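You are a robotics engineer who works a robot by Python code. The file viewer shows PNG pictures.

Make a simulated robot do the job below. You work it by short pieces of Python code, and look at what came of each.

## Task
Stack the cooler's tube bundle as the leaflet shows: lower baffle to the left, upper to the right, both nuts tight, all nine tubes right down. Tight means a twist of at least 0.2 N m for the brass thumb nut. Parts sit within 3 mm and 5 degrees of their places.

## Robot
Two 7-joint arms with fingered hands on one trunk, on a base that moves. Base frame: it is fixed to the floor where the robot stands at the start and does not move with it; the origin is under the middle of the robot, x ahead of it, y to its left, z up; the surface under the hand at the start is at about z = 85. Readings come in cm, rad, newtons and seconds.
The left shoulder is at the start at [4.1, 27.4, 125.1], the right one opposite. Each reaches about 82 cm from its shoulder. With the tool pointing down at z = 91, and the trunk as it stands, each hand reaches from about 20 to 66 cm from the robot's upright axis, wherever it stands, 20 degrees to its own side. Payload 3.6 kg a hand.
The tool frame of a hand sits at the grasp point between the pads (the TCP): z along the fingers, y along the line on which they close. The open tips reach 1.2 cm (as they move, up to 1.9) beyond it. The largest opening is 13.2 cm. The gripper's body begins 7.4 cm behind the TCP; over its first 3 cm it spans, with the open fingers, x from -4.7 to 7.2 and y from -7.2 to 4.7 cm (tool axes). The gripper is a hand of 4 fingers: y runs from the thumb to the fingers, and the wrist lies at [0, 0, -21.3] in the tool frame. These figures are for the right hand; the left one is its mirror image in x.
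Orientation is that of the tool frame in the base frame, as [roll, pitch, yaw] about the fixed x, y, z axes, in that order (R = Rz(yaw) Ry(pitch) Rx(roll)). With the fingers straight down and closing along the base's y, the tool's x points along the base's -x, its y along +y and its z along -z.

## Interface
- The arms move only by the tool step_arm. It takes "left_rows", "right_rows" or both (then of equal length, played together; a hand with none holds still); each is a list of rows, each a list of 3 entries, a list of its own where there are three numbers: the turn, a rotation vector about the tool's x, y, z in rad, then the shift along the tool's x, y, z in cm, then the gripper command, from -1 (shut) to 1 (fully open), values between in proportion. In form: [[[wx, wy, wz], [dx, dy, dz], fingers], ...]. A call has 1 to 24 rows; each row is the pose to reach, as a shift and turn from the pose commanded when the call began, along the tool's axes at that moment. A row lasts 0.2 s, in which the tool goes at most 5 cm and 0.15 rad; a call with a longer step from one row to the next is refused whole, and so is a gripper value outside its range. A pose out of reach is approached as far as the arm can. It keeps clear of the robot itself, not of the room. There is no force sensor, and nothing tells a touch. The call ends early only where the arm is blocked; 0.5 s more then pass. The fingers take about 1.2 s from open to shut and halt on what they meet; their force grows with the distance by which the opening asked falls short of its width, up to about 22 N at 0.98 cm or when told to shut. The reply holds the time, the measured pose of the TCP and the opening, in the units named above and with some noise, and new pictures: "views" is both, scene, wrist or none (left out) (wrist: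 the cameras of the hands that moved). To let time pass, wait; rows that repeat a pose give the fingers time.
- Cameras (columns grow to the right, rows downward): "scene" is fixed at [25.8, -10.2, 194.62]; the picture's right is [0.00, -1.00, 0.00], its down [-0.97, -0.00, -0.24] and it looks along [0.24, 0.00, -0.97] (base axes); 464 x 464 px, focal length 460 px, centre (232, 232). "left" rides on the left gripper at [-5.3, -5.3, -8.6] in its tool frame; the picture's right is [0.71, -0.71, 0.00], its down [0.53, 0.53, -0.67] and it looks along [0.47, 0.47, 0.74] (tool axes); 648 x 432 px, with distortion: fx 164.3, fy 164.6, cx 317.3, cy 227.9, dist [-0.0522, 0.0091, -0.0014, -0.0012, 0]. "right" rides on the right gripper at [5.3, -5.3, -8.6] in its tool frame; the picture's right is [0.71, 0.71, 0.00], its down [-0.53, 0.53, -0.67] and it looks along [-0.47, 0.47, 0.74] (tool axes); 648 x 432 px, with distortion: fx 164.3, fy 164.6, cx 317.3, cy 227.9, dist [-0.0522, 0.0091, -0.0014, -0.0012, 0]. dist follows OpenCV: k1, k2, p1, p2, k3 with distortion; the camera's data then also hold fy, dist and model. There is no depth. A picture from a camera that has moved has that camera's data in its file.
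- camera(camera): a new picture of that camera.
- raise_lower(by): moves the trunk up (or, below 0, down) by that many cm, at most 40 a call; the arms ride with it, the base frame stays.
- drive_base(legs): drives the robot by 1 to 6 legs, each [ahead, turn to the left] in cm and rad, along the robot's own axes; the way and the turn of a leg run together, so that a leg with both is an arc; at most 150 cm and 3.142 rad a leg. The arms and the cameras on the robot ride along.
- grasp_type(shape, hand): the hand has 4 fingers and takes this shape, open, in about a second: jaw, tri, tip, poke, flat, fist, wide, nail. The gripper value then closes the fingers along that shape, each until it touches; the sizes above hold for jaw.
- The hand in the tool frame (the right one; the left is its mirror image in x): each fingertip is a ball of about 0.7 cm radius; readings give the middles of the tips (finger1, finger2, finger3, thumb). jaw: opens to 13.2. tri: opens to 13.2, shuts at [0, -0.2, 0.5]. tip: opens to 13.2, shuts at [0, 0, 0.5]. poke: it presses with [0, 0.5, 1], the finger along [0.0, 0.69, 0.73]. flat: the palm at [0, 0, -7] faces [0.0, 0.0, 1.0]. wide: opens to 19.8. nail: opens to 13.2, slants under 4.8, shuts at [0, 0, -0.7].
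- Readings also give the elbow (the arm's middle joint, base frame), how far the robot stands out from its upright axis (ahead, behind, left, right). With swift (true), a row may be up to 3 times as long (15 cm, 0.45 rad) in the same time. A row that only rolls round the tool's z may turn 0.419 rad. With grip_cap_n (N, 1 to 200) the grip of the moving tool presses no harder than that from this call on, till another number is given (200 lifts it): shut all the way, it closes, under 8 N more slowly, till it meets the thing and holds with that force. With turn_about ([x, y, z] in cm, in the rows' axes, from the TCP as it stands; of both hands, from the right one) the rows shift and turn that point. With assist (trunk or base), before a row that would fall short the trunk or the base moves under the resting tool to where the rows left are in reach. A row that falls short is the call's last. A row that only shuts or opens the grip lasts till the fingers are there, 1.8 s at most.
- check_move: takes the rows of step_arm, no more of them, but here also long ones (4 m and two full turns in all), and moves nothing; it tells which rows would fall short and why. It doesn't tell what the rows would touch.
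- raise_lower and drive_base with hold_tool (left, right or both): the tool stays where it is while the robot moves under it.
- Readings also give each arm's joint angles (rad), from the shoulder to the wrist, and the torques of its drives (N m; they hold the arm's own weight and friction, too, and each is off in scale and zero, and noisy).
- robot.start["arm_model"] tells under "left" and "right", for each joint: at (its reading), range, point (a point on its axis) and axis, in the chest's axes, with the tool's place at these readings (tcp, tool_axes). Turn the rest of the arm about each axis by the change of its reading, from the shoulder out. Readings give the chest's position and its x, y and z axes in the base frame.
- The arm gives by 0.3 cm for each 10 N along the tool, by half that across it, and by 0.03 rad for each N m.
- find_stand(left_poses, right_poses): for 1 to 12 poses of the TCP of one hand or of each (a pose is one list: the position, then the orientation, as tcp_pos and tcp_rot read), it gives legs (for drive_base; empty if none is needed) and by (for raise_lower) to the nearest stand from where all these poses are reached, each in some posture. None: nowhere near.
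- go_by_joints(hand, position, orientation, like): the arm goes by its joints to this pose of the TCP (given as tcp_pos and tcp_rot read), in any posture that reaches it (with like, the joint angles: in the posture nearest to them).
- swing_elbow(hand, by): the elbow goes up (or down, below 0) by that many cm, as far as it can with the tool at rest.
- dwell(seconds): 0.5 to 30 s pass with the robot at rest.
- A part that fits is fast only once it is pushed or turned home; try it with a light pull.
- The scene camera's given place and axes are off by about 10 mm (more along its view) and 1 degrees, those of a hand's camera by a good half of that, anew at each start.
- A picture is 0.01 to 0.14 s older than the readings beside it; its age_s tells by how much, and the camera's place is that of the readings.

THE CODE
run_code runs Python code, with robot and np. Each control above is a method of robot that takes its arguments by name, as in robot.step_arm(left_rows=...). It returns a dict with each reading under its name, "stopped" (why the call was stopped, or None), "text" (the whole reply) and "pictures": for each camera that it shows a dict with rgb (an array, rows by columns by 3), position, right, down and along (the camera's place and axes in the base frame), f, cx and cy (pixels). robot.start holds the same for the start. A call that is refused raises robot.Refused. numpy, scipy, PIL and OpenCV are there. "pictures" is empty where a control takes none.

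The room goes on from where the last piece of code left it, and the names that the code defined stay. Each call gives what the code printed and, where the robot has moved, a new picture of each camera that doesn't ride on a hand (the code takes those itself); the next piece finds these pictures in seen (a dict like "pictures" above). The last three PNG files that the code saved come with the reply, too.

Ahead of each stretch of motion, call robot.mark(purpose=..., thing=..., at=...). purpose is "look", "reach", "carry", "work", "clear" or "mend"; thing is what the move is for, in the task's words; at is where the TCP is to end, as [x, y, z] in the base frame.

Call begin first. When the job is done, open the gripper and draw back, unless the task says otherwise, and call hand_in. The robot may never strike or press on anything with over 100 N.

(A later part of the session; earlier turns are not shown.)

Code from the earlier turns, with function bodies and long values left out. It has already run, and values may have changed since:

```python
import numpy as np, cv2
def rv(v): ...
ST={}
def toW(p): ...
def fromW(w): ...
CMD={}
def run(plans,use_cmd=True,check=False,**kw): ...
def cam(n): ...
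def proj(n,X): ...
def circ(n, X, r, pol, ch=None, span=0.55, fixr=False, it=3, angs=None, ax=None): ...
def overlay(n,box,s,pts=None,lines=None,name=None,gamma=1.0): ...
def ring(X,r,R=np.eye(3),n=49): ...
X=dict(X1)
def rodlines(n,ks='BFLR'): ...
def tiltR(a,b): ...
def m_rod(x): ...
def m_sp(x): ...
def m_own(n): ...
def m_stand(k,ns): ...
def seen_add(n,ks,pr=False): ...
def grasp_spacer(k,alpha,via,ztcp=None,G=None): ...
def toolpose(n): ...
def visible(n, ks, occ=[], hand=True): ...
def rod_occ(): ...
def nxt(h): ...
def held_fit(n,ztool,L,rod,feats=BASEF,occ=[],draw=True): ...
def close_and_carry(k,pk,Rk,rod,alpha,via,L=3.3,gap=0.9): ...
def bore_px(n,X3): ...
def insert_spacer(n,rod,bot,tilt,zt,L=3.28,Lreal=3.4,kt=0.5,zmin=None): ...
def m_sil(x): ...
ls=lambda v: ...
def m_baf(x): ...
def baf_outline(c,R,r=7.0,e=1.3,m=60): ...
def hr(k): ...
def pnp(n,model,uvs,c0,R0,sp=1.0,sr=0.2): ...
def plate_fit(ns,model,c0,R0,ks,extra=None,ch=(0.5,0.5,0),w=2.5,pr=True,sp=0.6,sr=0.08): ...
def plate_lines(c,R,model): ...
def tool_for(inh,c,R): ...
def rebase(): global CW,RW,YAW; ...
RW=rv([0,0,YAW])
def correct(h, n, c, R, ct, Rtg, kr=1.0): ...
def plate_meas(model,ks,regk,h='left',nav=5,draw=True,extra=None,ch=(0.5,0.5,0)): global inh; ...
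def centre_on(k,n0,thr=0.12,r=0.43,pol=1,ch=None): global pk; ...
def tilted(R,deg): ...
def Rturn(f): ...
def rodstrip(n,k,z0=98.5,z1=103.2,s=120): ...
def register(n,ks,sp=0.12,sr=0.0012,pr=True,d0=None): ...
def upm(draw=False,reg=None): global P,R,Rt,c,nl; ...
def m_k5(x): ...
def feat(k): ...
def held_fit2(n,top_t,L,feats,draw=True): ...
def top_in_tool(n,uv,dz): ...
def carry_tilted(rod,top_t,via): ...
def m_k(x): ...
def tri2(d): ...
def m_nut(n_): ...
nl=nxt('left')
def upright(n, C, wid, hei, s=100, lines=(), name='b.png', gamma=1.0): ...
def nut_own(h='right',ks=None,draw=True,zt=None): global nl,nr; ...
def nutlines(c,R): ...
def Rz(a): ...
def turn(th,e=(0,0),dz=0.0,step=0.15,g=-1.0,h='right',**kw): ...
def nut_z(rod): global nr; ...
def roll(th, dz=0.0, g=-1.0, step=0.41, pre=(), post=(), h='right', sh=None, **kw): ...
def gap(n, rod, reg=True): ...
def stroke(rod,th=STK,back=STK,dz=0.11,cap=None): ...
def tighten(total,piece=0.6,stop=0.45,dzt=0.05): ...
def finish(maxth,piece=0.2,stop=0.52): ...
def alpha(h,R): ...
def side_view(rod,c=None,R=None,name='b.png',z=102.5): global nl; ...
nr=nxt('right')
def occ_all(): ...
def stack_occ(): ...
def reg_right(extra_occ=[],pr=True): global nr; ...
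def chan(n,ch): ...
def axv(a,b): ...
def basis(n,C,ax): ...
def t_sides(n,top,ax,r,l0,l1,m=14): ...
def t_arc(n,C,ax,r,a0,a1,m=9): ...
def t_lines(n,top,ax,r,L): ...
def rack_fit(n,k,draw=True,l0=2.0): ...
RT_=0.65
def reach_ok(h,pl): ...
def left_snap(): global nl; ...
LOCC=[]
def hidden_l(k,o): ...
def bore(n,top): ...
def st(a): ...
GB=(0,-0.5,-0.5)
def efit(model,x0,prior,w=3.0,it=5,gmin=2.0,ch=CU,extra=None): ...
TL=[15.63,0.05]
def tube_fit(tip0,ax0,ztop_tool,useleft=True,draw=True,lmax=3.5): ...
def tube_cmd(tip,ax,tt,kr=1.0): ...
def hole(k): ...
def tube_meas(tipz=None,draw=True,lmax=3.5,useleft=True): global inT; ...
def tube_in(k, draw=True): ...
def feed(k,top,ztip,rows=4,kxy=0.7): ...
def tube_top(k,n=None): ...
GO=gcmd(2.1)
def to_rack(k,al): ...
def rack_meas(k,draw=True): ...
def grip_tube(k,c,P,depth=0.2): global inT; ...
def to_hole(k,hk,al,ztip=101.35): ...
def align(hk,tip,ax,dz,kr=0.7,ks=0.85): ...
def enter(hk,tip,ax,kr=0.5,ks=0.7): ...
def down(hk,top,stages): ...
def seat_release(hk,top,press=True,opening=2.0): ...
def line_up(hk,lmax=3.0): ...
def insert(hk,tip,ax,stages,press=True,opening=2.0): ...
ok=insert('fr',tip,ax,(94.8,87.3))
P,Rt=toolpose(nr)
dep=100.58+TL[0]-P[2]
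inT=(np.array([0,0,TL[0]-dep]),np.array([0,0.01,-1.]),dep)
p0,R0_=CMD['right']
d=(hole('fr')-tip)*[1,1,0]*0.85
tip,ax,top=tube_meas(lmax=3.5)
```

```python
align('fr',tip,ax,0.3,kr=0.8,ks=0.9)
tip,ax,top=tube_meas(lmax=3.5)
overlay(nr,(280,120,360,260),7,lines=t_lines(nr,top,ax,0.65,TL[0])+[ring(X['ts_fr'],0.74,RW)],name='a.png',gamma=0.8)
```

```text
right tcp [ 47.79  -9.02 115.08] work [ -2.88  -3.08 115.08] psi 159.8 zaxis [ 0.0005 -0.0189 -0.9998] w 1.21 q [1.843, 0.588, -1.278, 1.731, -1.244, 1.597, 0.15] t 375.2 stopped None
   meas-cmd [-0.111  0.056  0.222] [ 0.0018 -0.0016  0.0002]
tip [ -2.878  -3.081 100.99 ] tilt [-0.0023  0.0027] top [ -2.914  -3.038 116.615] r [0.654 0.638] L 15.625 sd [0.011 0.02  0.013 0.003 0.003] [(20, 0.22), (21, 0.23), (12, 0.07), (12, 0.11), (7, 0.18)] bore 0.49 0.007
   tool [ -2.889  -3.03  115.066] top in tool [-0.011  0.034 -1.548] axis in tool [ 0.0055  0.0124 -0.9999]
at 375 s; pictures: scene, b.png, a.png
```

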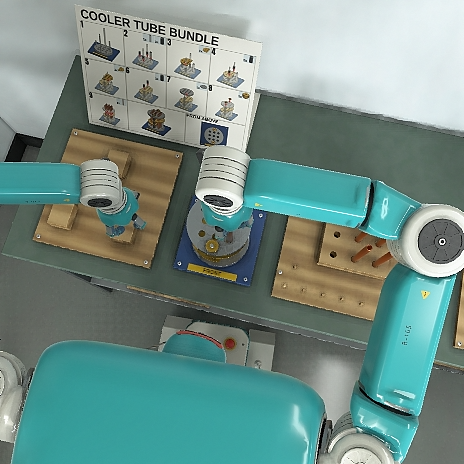

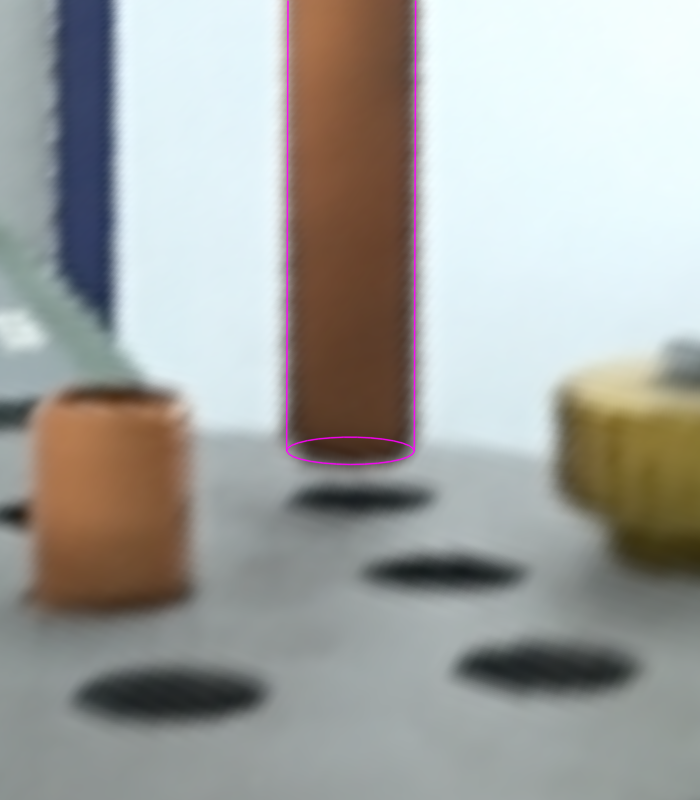

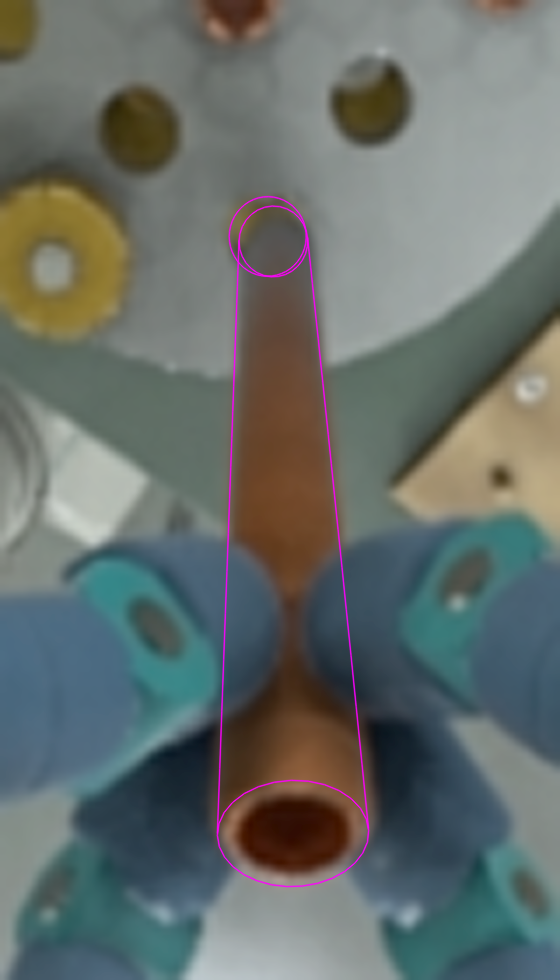

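```python
def probe(hk,tip,ks=0.8):
    p0,R0_=CMD['right']; d=(hole(hk)-tip)*ks; d[2]=100.12-tip[2]
    run({'right':[(p0+d*[1,1,0.15],R0_,-1.0),(p0+d*[1,1,0.55],R0_,-1.0),(p0+d,R0_,-1.0)]})
    top,ax,slip=tube_in(hk); print(ST['right_joint torques'])
    return top,(top[2]-TL[0]<100.36 and slip<0.1)
top,ok=probe('fr',tip); print(ok)
```

```text
right tcp [ 47.69  -9.05 114.07] work [ -2.97  -3.13 114.07] psi 159.9 zaxis [ 0.0005 -0.0189 -0.9998] w 1.21 q [1.829, 0.583, -1.288, 1.742, -1.26, 1.583, 0.159] t 376.2 stopped None
   meas-cmd [-0.115 -0.062  0.082] [ 0.0018 -0.0016  0.0022]
top [ -2.953  -2.883 115.639] at sheet [-2.95  -2.932] tilt [-0.0002  0.0032] tip [ -2.95   -2.933 100.009] slip 0.013 tool [ -2.94  -2.88 114.08] cmd z 113.99 [(13, 0.25), (13, 0.24), (12, 0.09), (12, 0.12)] bore 0.49 0.006
[12.4, 5.02, 5.53, -1.33, -0.1, -0.17, 0.01]
True
at 376 s; pictures: scene, b.png
```

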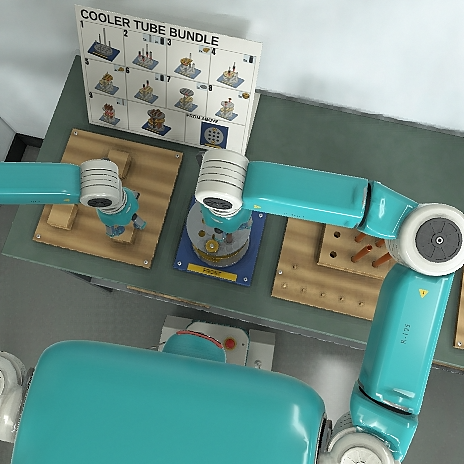

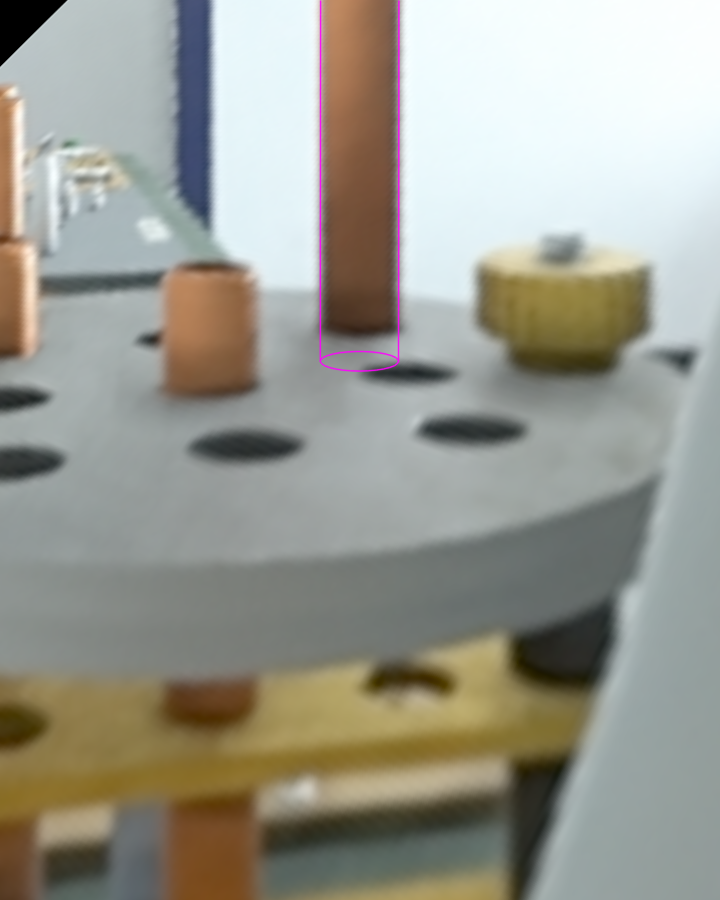

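```python
robot.mark(purpose='carry',thing='tube',at=np.r_[hole('fr')[:2],102.0].round(1).tolist())
top,ok=down('fr',top,(95.45,87.78))
print(ok,toW(toolpose(nr)[0]))
if ok: ok=seat_release('fr',top,press=False)
print(ok)
```

```text
right tcp [ 47.73  -9.19 109.42] work [ -2.89  -3.26 109.42] psi 159.8 zaxis [ 0.0005 -0.0189 -0.9998] w 1.21 q [1.758, 0.567, -1.342, 1.787, -1.344, 1.515, 0.185] t 377.5 stopped None
   meas-cmd [-0.027 -0.116 -0.009] [ 0.0018 -0.0016  0.0002]
top [ -2.937  -3.072 111.082] at sheet [-2.909 -2.958] tilt [-0.0026 -0.0108] tip [-2.896 -2.902 95.453] slip 0.042 tool [ -2.93  -3.07 109.49] cmd z 109.43 [(13, 0.33), (14, 0.35), (12, 0.06), (12, 0.09)] bore 0.49 0.007
right tcp [ 47.8   -8.98 101.84] work [ -2.88  -3.04 101.84] psi 159.8 zaxis [ 0.0005 -0.0189 -0.9998] w 1.29 q [1.649, 0.515, -1.456, 1.803, -1.487, 1.398, 0.216] t 380.5 stopped None
   meas-cmd [0.017 0.044 0.084] [ 0.0018 -0.0016  0.0002]
top [ -3.035  -2.976 103.392] at sheet [-2.985 -3.   ] tilt [-0.0179  0.0084] tip [-2.755 -3.108 87.765] slip 0.029 tool [ -3.02  -2.97 101.81] cmd z 101.76 [(0, 0.0), (0, 0.0)] bore 0.48 0.010
True [ -3.01734226  -2.96782519 101.81400147]
right tcp [ 47.68  -9.02 101.87] work [ -2.98  -3.11 101.87] psi 159.9 zaxis [ 0.0005 -0.0189 -0.9998] w 2.07 q [1.651, 0.515, -1.456, 1.805, -1.487, 1.398, 0.216] t 381.8 stopped None
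   meas-cmd [-0.09  -0.024  0.114] [ 0.0018 -0.0016  0.0022]
fr released, top (np.float64(102.268), array([-0.006,  0.007]), 0.493, 0.035)
True
at 382 s; pictures: scene, b.png
```

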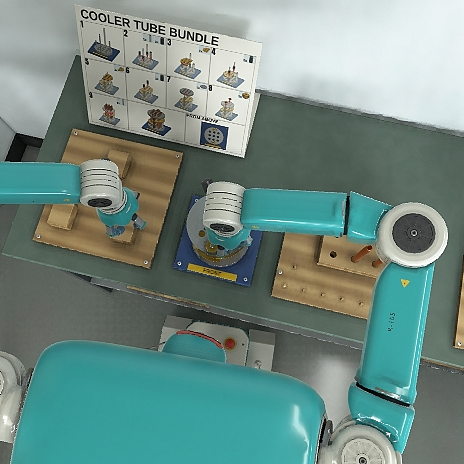

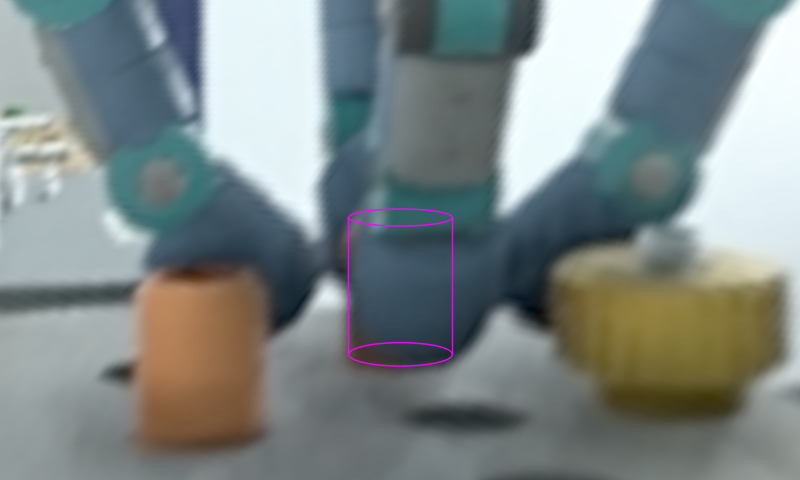

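```python
def grip_tube(k,c,P,depth=0.3):
    global inT
    p0,R0_=CMD['right']; c=0.5*(c+X[k]); pg=p0+(c-[0,0,depth]-P)+RW@np.array([0.04,0,0.05])
    run({'right':[(p0+(pg-p0)*0.6,R0_,GO),(pg,R0_,GO),(pg,R0_,-1.0),(pg,R0_,-1.0)]},grip_cap_n=8)
    reg_right(pr=False); P,Rt=toolpose(nr)
    c,r_,rms,con=circ(nr,X[k],r=0.48,pol=1,ch=(.5,.5,0))
    t=cam(nr)[1]; d=Rt.T@(c-t); o=Rt.T@(t-P); s=-(o[:2]@d[:2])/(d[:2]@d[:2]); dep=-(o+s*d)[2]
    print('   gripped: tool',toW(P).round(2),'depth by height %.2f, by ray %.2f'%(102.04-P[2],dep),'w',ST['right_gripper_width'],ST['right_fingertips'],'r %.2f rms %.3f'%(r_,rms))
    dep=0.5*(dep+102.04-P[2]); inT=(np.array([0,0,TL[0]-dep]),np.array([0,0,-1.]),dep); return dep
def fetch(k,hk,al,depth=0.3,lmax=3.0):
    if not to_rack(k,al): return None,None,False
    c,P,Rt=rack_meas(k,draw=False)
    if c is None: return None,None,False
    dep=grip_tube(k,c,P,depth)
    if not(0.0<dep<0.65 and to_hole(k,hk,al)): return None,None,False
    return line_up(hk,lmax)
tip,ax,ok=fetch('t_fm','bl',38.7,lmax=2.5)
```

```text
right tcp [ 45.58 -38.46 103.9 ] work [  2.07 -32.19 103.9 ] psi 160.2 zaxis [ 0.0012  0.0034 -1.    ] w 2.01 q [1.426, 1.382, -1.389, 2.049, -1.44, 1.396, -0.442] t 385.1 stopped None
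   meas-cmd [ 0.055 -0.037 -0.04 ] [ 0.0036 -0.0004  0.0071]
t_fm nreg 2 top [  1.897 -31.94  102.04 ] r 0.50 rms 0.056 top-tool [ 0.005  0.133 -1.96 ] toolz [ 0.0006  0.003  -1.    ] [[1.63, 0.04, 0.51], [0.01, 1.68, 0.52], [-1.64, 0.0, 0.48], [0.02, -1.69, 0.48]]
right tcp [ 45.65 -38.25 101.79] work [  2.08 -31.97 101.79] psi 159.9 zaxis [-0.0006  0.0041 -1.    ] w 0.68 q [1.386, 1.358, -1.407, 2.049, -1.489, 1.358, -0.415] t 386.9 stopped None
   meas-cmd [-0.009  0.071  0.06 ] [0.0038 0.0016 0.0021]
   gripped: tool [  2.01 -31.77 101.78] depth by height 0.26, by ray 0.41 w 0.68 [[1.18, -0.01, 0.52], [-0.02, 1.16, 0.56], [-1.13, -0.02, 0.48], [-0.02, -0.96, 0.57]] r 0.48 rms 0.056
right tcp [ 55.03  -4.67 116.61] work [  3.1    2.88 116.61] psi 159.9 zaxis [-0.001   0.0031 -1.    ] w 0.8 q [1.916, 0.382, -1.335, 1.276, -1.225, 1.618, -0.086] t 391.0 stopped None
   meas-cmd [0.048 0.054 0.113] [0.0028 0.0017 0.0021]
tip [  3.202   3.099 101.248] tilt [-0.0114 -0.0178] top [  3.024   2.82  116.897] r [0.664 0.663] L 15.653 sd [0.006 0.016 0.009 0.002 0.002] [(22, 0.34), (22, 0.21), (12, 0.12), (12, 0.19), (7, 0.15)] bore 0.47 0.058
   tool [  2.99    2.985 116.556] top in tool [ 0.052  0.16  -0.341] axis in tool [-0.01    0.0171 -0.9998]
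right tcp [ 54.87  -4.66 116.5 ] work [  2.94   2.86 116.5 ] psi 159.8 zaxis [-0.0095 -0.0056 -0.9999] w 0.81 q [1.918, 0.372, -1.337, 1.264, -1.22, 1.628, -0.089] t 391.9 stopped None
   meas-cmd [-0.073 -0.082  0.169] [ 0.0047 -0.      0.0001]
tip [  2.979   3.103 101.205] tilt [-0.0042 -0.0126] top [  2.913   2.906 116.823] r [0.659 0.713] L 15.620 sd [0.008 0.016 0.01  0.002 0.002] [(22, 0.14), (22, 0.15), (12, 0.11), (12, 1.37), (7, 0.34)] bore 0.47 0.054
   tool [  2.872   3.076 116.478] top in tool [ 0.057  0.168 -0.344] axis in tool [-0.0108  0.0228 -0.9997]
right tcp [ 54.86  -4.49 116.26] work [  2.89   3.02 116.26] psi 159.8 zaxis [-0.0114 -0.0135 -0.9998] w 0.81 q [1.918, 0.363, -1.342, 1.257, -1.222, 1.63, -0.089] t 392.8 stopped None
   meas-cmd [-0.199  0.033  0.204] [ 0.0055 -0.0031  0.0001]
tip [  2.958   3.026 100.897] tilt [-0.0028 -0.0039] top [  2.914   2.965 116.542] r [0.664 0.689] L 15.646 sd [0.009 0.016 0.012 0.002 0.002] [(22, 0.18), (22, 0.14), (12, 0.12), (12, 1.11), (7, 0.29)] bore 0.48 0.069
   tool [  2.898   3.15  116.234] top in tool [ 0.035  0.188 -0.306] axis in tool [-0.0081  0.0219 -0.9997]
offset 0.063
at 393 s; pictures: scene, a.png, b.png
```

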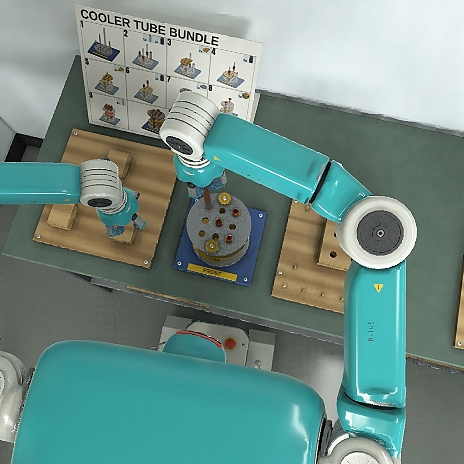

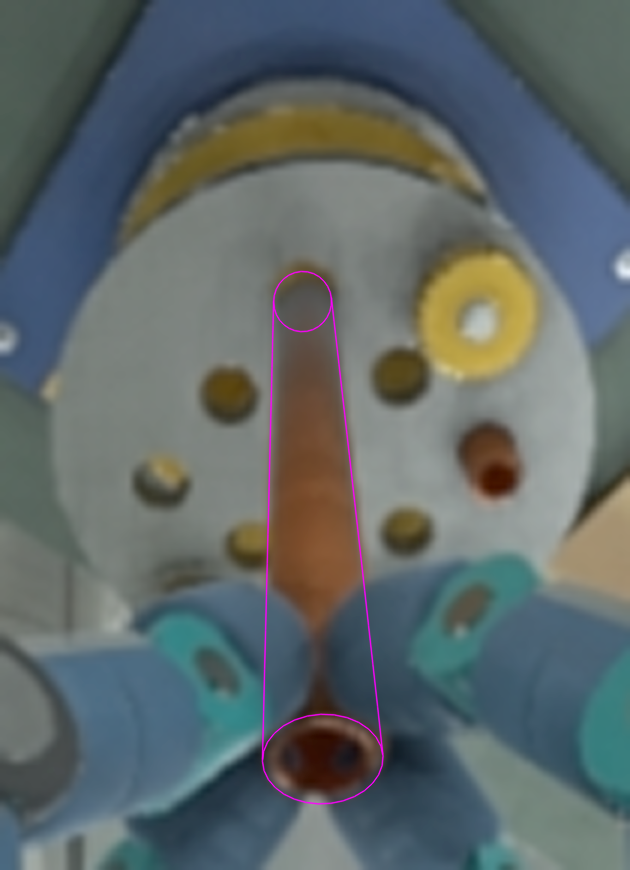

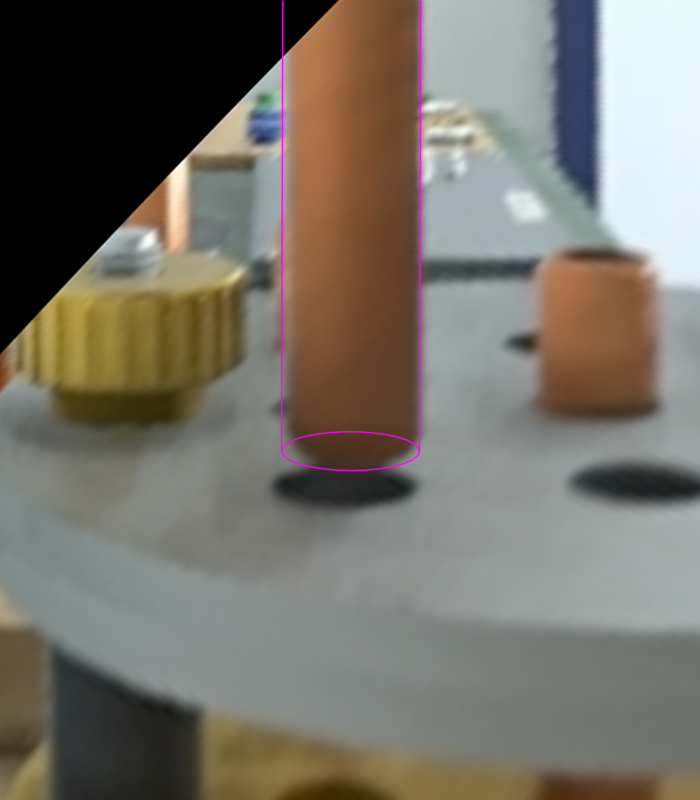

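```python
tip=tip+RW@np.array([-0.035,0,0])
top,ok=probe('bl',tip); print(ok)
if ok:
    top,ok=down('bl',top,(92.6,))
    _,ax,_=tube_in('bl',draw=False)
    upright(nl,np.r_[hole('bl')[:2],93.5],6,7,120,lines=t_lines(nl,top,ax,0.65,TL[0])+[ring(X['lo_bl'],0.74,RW)],gamma=0.7,name='a.png')
```

```text
right tcp [ 54.97  -4.58 115.45] work [  3.02   2.96 115.45] psi 159.8 zaxis [-0.011  -0.0126 -0.9999] w 0.8 q [1.906, 0.36, -1.349, 1.262, -1.232, 1.618, -0.089] t 393.9 stopped None
   meas-cmd [-0.144 -0.007  0.171] [ 0.0065 -0.0032  0.0011]
top [  3.035   2.973 115.739] at sheet [3.084 3.03 ] tilt [-0.0032 -0.0037] tip [  3.085   3.031 100.109] slip 0.071 tool [  2.97   3.12 115.36] cmd z 115.28 [(14, 0.38), (14, 0.18), (12, 0.14), (10, 0.27)] bore 0.48 0.060
[13.91, 5.9, 5.19, -1.52, -0.03, -0.06, -0.01]
True
right tcp [ 55.04  -4.54 107.85] work [  3.08   3.01 107.85] psi 159.8 zaxis [-0.0104 -0.0138 -0.9998] w 0.67 q [1.796, 0.335, -1.421, 1.332, -1.321, 1.497, -0.049] t 395.9 stopped None
   meas-cmd [-0.079  0.02   0.08 ] [ 0.0054 -0.0041  0.0002]
top [  3.105   2.965 108.169] at sheet [3.088 2.955] tilt [0.0023 0.0014] tip [ 3.069  2.944 92.539] slip -0.017 tool [  3.08   3.13 107.88] cmd z 107.77 [(14, 0.43), (14, 0.1), (12, 0.13), (10, 0.18)] bore 0.47 0.053
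top [  3.108   2.966 108.173] at sheet [3.095 2.964] tilt [0.0017 0.0002] tip [ 3.081  2.962 92.543] slip -0.016 tool [  3.08   3.13 107.88] cmd z 107.77 [(14, 0.44), (14, 0.1), (12, 0.1), (10, 0.19)] bore 0.47 0.052
at 396 s; pictures: scene, b.png, a.png
```

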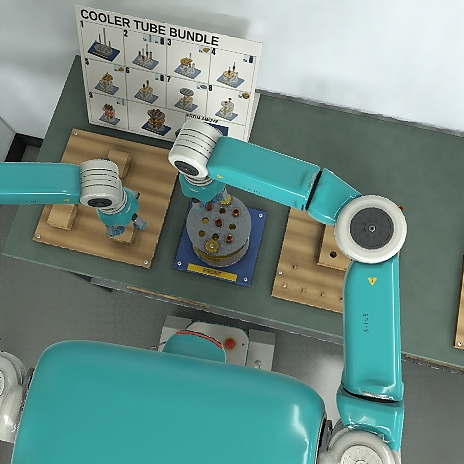

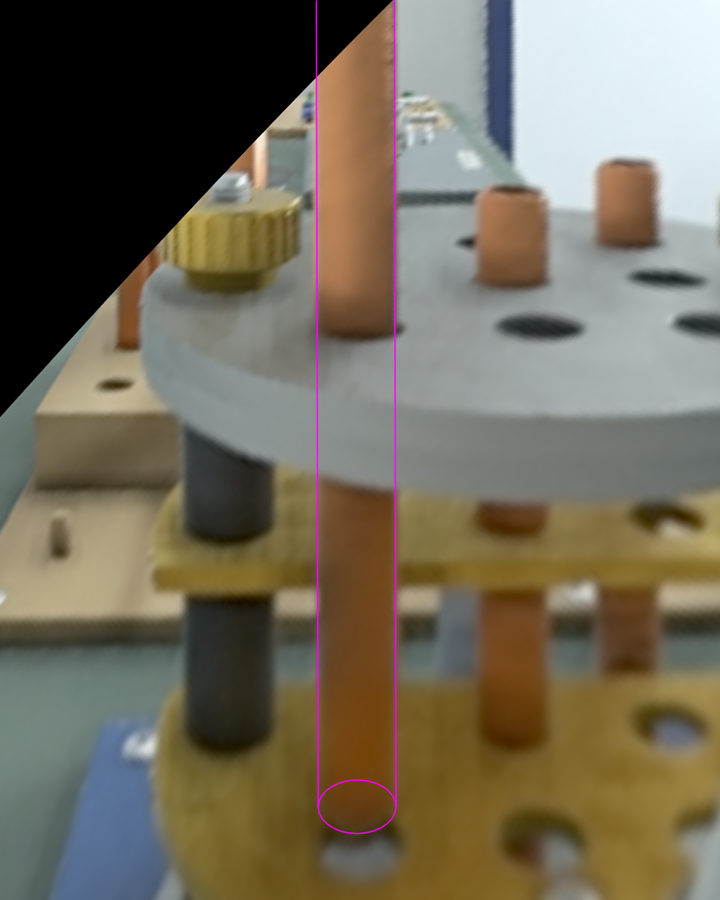

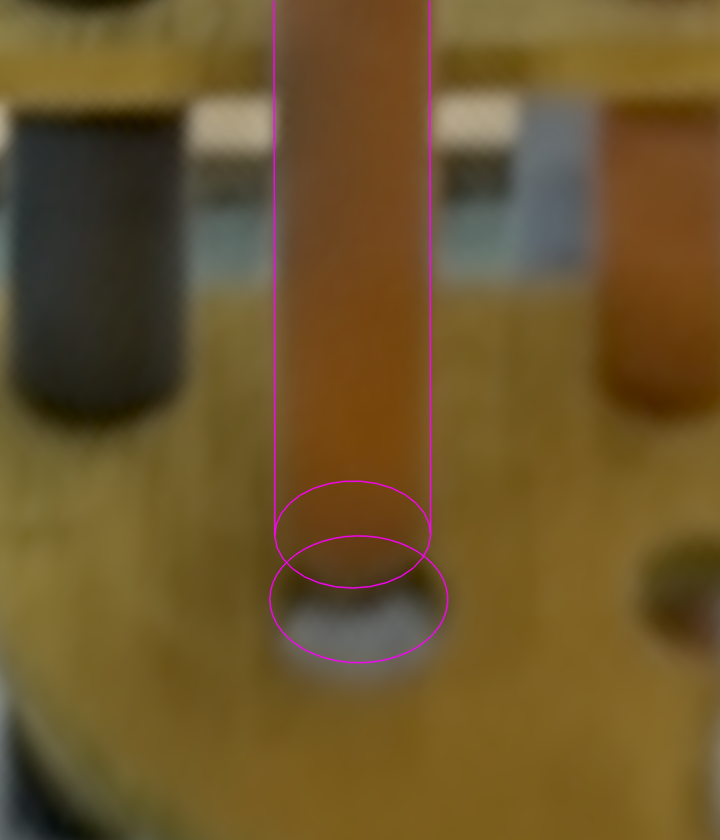

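```python
top,ok=down('bl',top,(91.55,87.6))
if ok: ok=seat_release('bl',top)
print(ok)
def line_up(hk,lmax=3.0,lmin=0.5):
    global LMIN
    LMIN=lmin
    tip,ax,top=tube_meas(lmax=lmax)
    for dz in (0.5,0.38):
        off=np.linalg.norm((tip-hole(hk))[:2]); tl=np.linalg.norm(ax[:2])
        if off<(0.12 if dz==0.5 else 0.16) and tl<0.011: break
        align(hk,tip,ax,dz,kr=0.95,ks=0.95); tip,ax,top=tube_meas(lmax=lmax)
    off=np.linalg.norm((tip-hole(hk))[:2]); print('offset %.3f'%off)
    return tip,ax,off<0.18
if ok: tip,ax,ok=fetch('t_mm','fl',-38.7,lmax=4.0)
```

```text
right tcp [ 54.97  -4.41 107.44] work [  2.98   3.12 107.44] psi 159.8 zaxis [-0.0088 -0.0123 -0.9999] w 0.76 q [1.785, 0.335, -1.426, 1.339, -1.332, 1.485, -0.044] t 396.9 stopped None
   meas-cmd [-0.122  0.094  0.659] [ 0.0073 -0.0053  0.0011]
top [  3.029   3.14  107.681] at sheet [3.041 2.973] tilt [-0.0018  0.0235] tip [ 3.056  2.772 92.055] slip 0.079 tool [  3.     3.18 107.3 ] cmd z 106.78 [(14, 0.23), (14, 0.13), (12, 0.15), (10, 0.19)] bore 0.57 0.093
STUCK bl 91.55
False
at 397 s; pictures: scene, b.png
```

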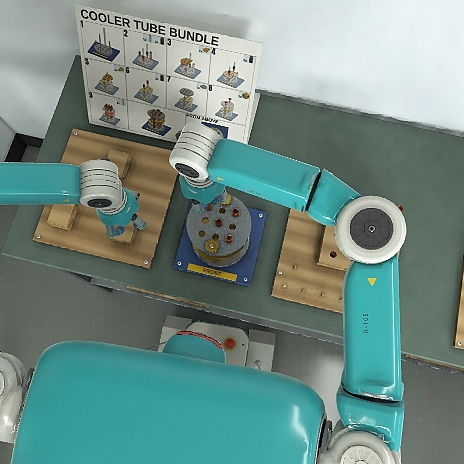

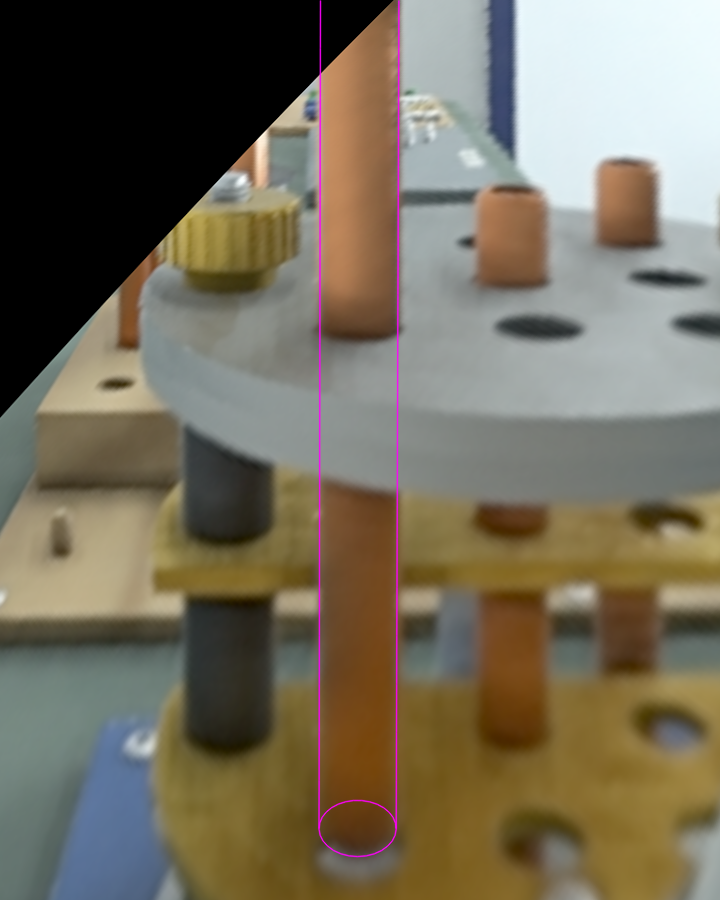

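```python
top,ax,slip=tube_in('bl',draw=False)
Hh=X['lo_bl']
upright(nl,np.r_[hole('bl')[:2],92.5],7,4,170,lines=[ring(Hh,0.74,RW),ring(X['lo_ml'],0.74,RW),ring(Hh,0.65,RW)],gamma=0.7,name='a.png')
upright(nl,np.r_[hole('bl')[:2],92.5],7,4,170,gamma=0.7,name='b.png')
overlay(nr,(280,130,370,250),8,lines=t_lines(nr,top,ax,0.65,top[2]-100.58)+[ring(X['ts_bl'],0.74,RW)],name='c.png',gamma=0.8)
print(ST['right_joint torques'])
```

```text
top [  3.029   3.137 107.678] at sheet [3.038 2.971] tilt [-0.0013  0.0234] tip [ 3.049  2.771 92.052] slip 0.078 tool [  3.     3.18 107.29] cmd z 106.78 [(14, 0.21), (14, 0.14), (12, 0.16), (10, 0.17)] bore 0.57 0.093
[10.37, 3.4, 2.63, -0.68, 0.03, 0.08, 0.01]
at 397 s; pictures: a.png, b.png, c.png
```

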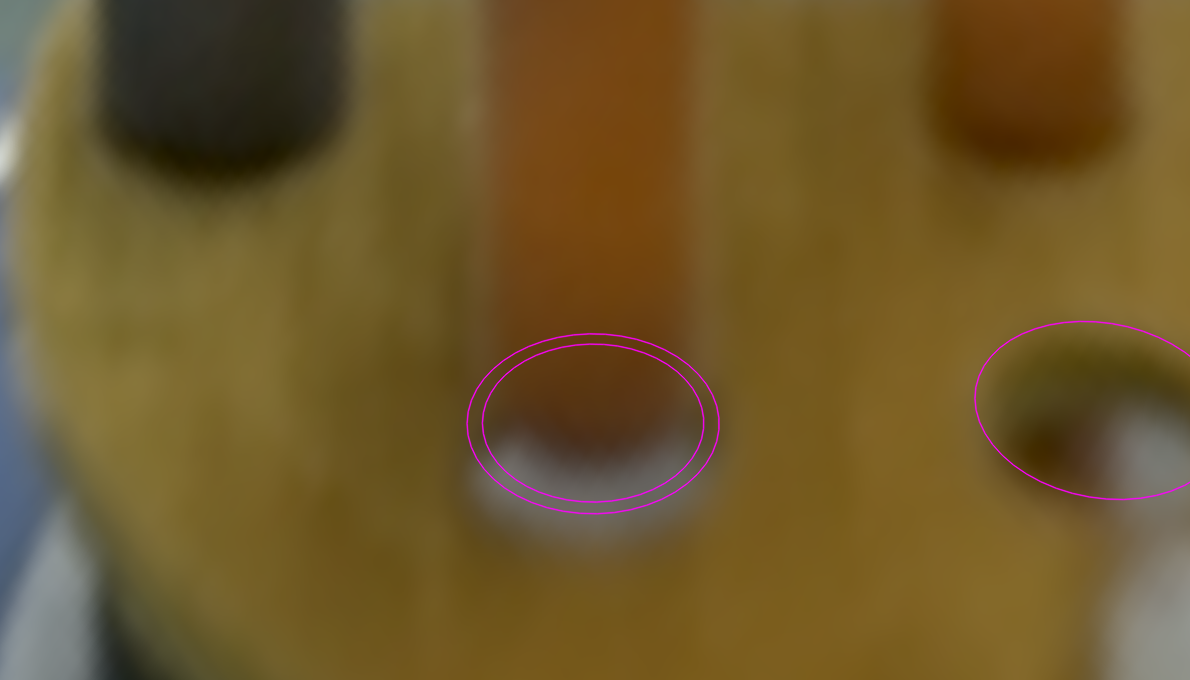

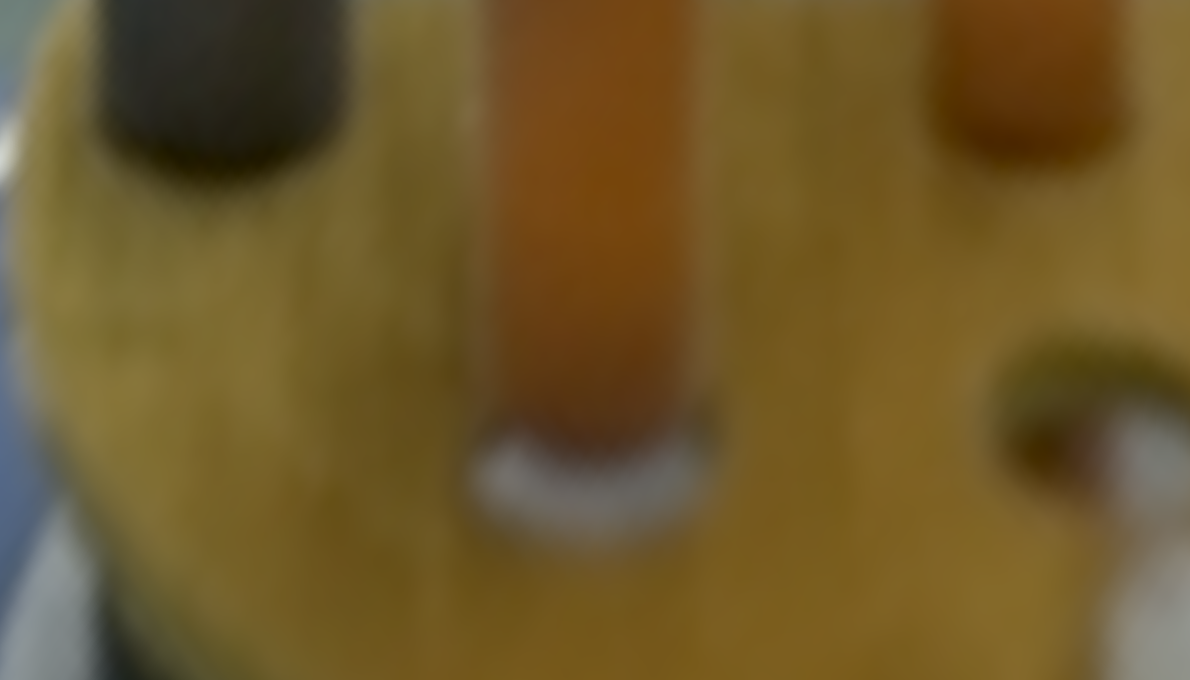

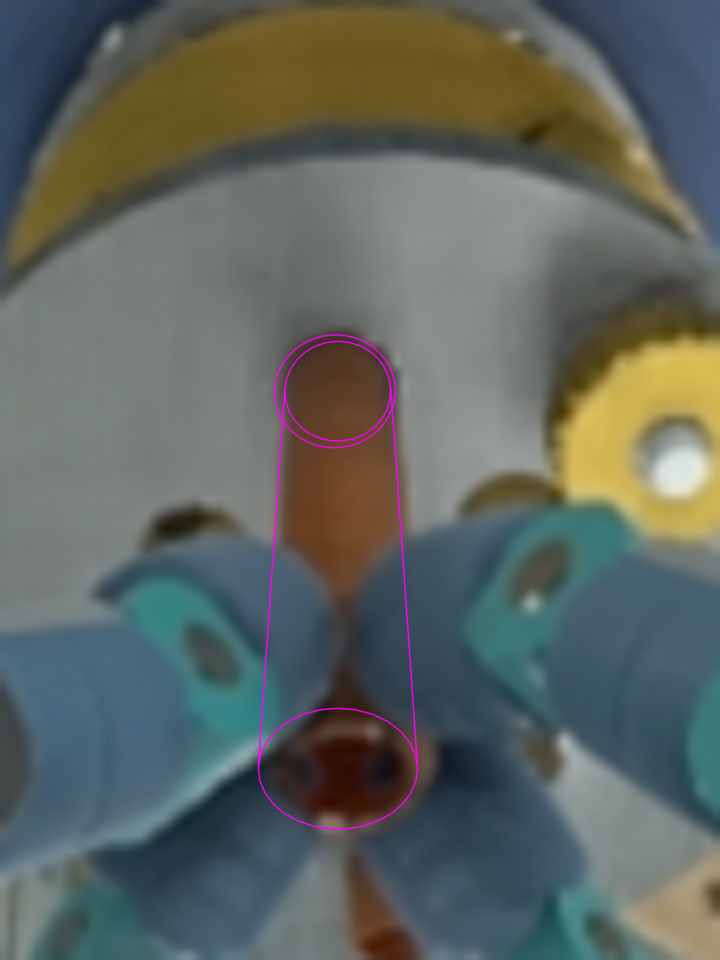

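```python
def bore(n,top):
    c,r_,rms,con=circ(n,top,r=0.48,pol=1,ch=(1,0,-0.3),span=0.4); return proj(n,c)[0],r_,rms
def tube_in(k,draw=True):
    reg_right([(X['ts_'+k],X['ts_'+k]+[0,0,15],0.7)],pr=False); LOCC[:]=[(X['ts_'+k],X['ts_'+k]+[0,0,15],0.7)]; left_snap(); LOCC[:]=[]
    P,Rt=toolpose(nr); t0=inT[0]+inT[1]*TL[0]; uvb,rb,rmsb=bore(nr,P+Rt@t0)
    H=hole(k); zt=P[2]+inT[2]; h=zt-100.58
    def geo(x):
        top=fromW(x[:3]); b=fromW(np.r_[x[3:5],100.58]); ax=top-b; return top,ax/np.linalg.norm(ax)
    def m(x):
        top,ax=geo(x); out=[]
        if h>6: out+=[q+(GB,) for q in t_sides(nr,top,ax,x[5],4.3+inT[2],h-0.3,14)]
        if h>4.2: out+=t_sides(nl,top,ax,x[6],max(h-5.5,1.5+inT[2]),h-2.2,10)
        return out
    def extra(x):
        top,ax=geo(x); tt=Rt.T@(top-P)
        return np.r_[(proj(nr,top)[0]-uvb)/(0.15+4*rmsb),(tt-t0)[:2]/0.04]
    x,sd,info=efit(m,np.r_[toW(P+Rt@t0)[:2],zt,toW(H)[:2],RT_,RT_],[.3,.3,.5,.06,.06,.02,.02],extra=extra,w=3,it=4)
    top,ax=geo(x); tt=Rt.T@(top-P); tipw=toW(top-ax*TL[0])
    print('top',x[:3].round(3),'at sheet',x[3:5].round(3),'tilt',(RW.T@ax)[:2].round(4),'tip',tipw.round(3),'slip %.3f'%(-tt[2]-inT[2]),'tool',toW(P).round(2),'toolz',(RW.T@Rt[:,2])[:2].round(4),'cmd z %.2f'%CMD['right'][0][2],info,'bore %.2f %.3f'%(rb,rmsb))
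    if draw: upright(nl,np.r_[H[:2],98.5],12,15,60,lines=t_lines(nl,top,ax,0.65,TL[0]),gamma=0.7)
    return top,ax,-tt[2]-inT[2]
top,ax,slip=tube_in('bl',draw=False)
robot.mark(purpose='mend',thing='tube',at=np.r_[hole('bl')[:2],107.6].round(1).tolist())
p0,R0_=CMD['right']; P,Rt=toolpose(nr); piv=hole('bl')
Rr=rv(np.cross(axv(0.002,0.018),[0,0,1.]))
p=p0+(Rr-np.eye(3))@(P-piv)+RW@np.array([-0.02,0.05,0.8])
run({'right':[(p0+[0,0,0.65],R0_,-1.0),(p,Rr@R0_,-1.0),(p,Rr@R0_,-1.0)]})
top,ax,slip=tube_in('bl',draw=False); print(ST['right_joint torques'])
upright(nl,np.r_[hole('bl')[:2],92.5],7,4,170,gamma=0.7,name='b.png')
overlay(nr,(280,130,370,250),6,lines=t_lines(nr,top,ax,0.65,top[2]-100.58)+[ring(X['ts_bl'],0.74,RW)],name='c.png',gamma=0.8)
```

```text
top [  3.032   3.005 107.663] at sheet [3.036 3.003] tilt [-0.0006  0.0002] tip [ 3.042  3.001 92.033] slip 0.063 tool [  3.     3.17 107.29] toolz [-0.0063 -0.0136] cmd z 106.78 [(14, 0.17), (14, 0.12), (10, 0.1), (6, 0.1)] bore 0.45 0.026
right tcp [ 55.02  -4.5  107.66] work [  3.05   3.05 107.66] psi 159.8 zaxis [-0.0125  0.0008 -0.9999] w 0.77 q [1.787, 0.346, -1.415, 1.346, -1.323, 1.487, -0.047] t 398.0 stopped None
   meas-cmd [-0.019  0.09   0.077] [0.0011 0.0034 0.    ]
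top [  3.04    2.972 108.039] at sheet [2.995 3.012] tilt [ 0.0061 -0.0054] tip [ 2.945  3.056 92.41 ] slip 0.035 tool [  2.99   3.12 107.7 ] toolz [-0.0108 -0.0027] cmd z 107.58 [(14, 0.2), (14, 0.17), (9, 0.16), (6, 0.11)] bore 0.46 0.023
[14.15, 4.78, 5.29, -1.64, 0.02, -0.04, 0.0]
at 398 s; pictures: scene, b.png, c.png
```

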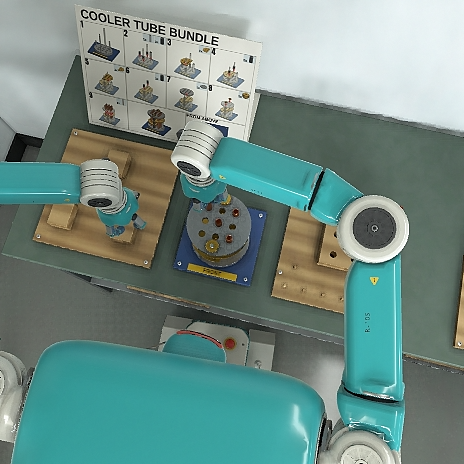

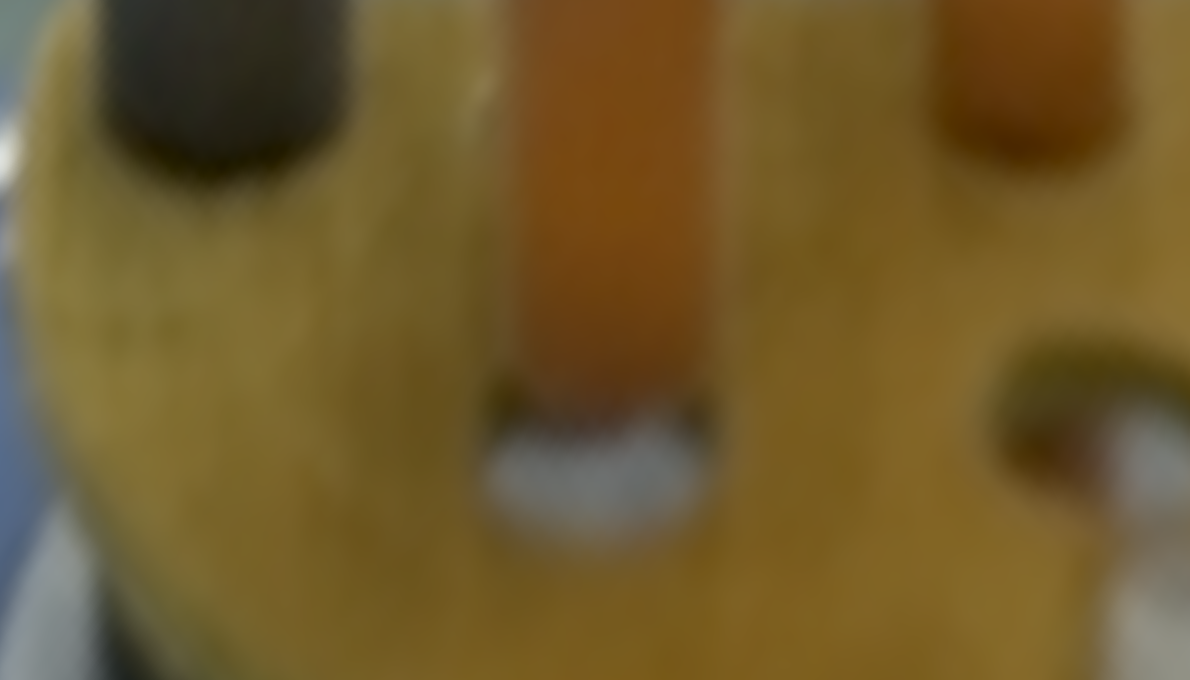

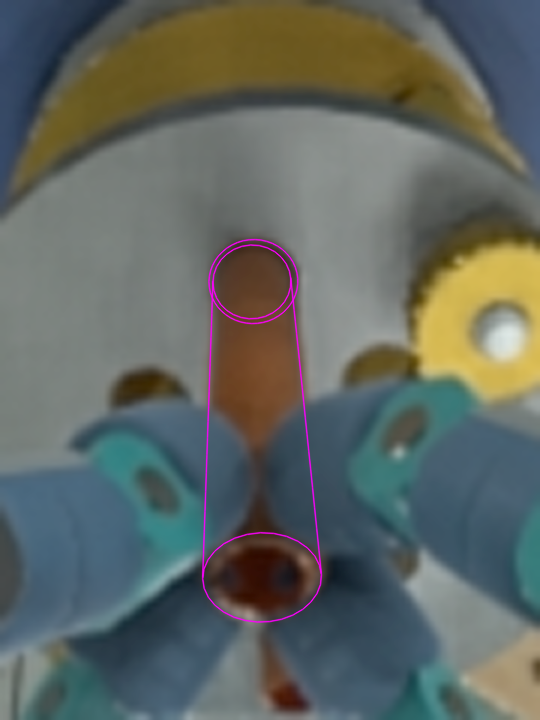

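```python
p0,R0_=CMD['right']; P,Rt=toolpose(nr); piv=hole('bl')
Rr=rv(np.cross(axv(0.005,0.002),[0,0,1.]))
p=p0+(Rr-np.eye(3))@(P-piv)+RW@np.array([0.04,0.01,0])
R1=Rr@R0_
run({'right':[(p,R1,-1.0),(p+[0,0,-0.25],R1,-1.0),(p+[0,0,-0.55],R1,-1.0)]})
top,ax,slip=tube_in('bl',draw=False); print(ST['right_joint torques'])
upright(nl,np.r_[hole('bl')[:2],92.5],7,4,170,gamma=0.7,name='b.png');
```

```text
right tcp [ 54.94  -4.55 107.2 ] work [  2.99   2.98 107.2 ] psi 159.8 zaxis [-0.0046 -0.001  -1.    ] w 0.73 q [1.796, 0.351, -1.442, 1.358, -1.316, 1.459, -0.042] t 399.1 stopped None
   meas-cmd [-0.089  0.026  0.167] [-0.0008  0.0004  0.    ]
top [  3.062   2.89  107.416] at sheet [3.071 3.005] tilt [-0.0014 -0.0168] tip [ 3.084  3.153 91.789] slip -0.024 tool [  3.03   3.05 107.13] toolz [-0.0048 -0.0006] cmd z 107.03 [(14, 0.36), (14, 0.08), (10, 0.14), (6, 0.13)] bore 0.44 0.032
[13.52, 5.74, 5.34, -1.24, -0.02, -0.11, 0.0]
at 399 s; pictures: scene, b.png
```

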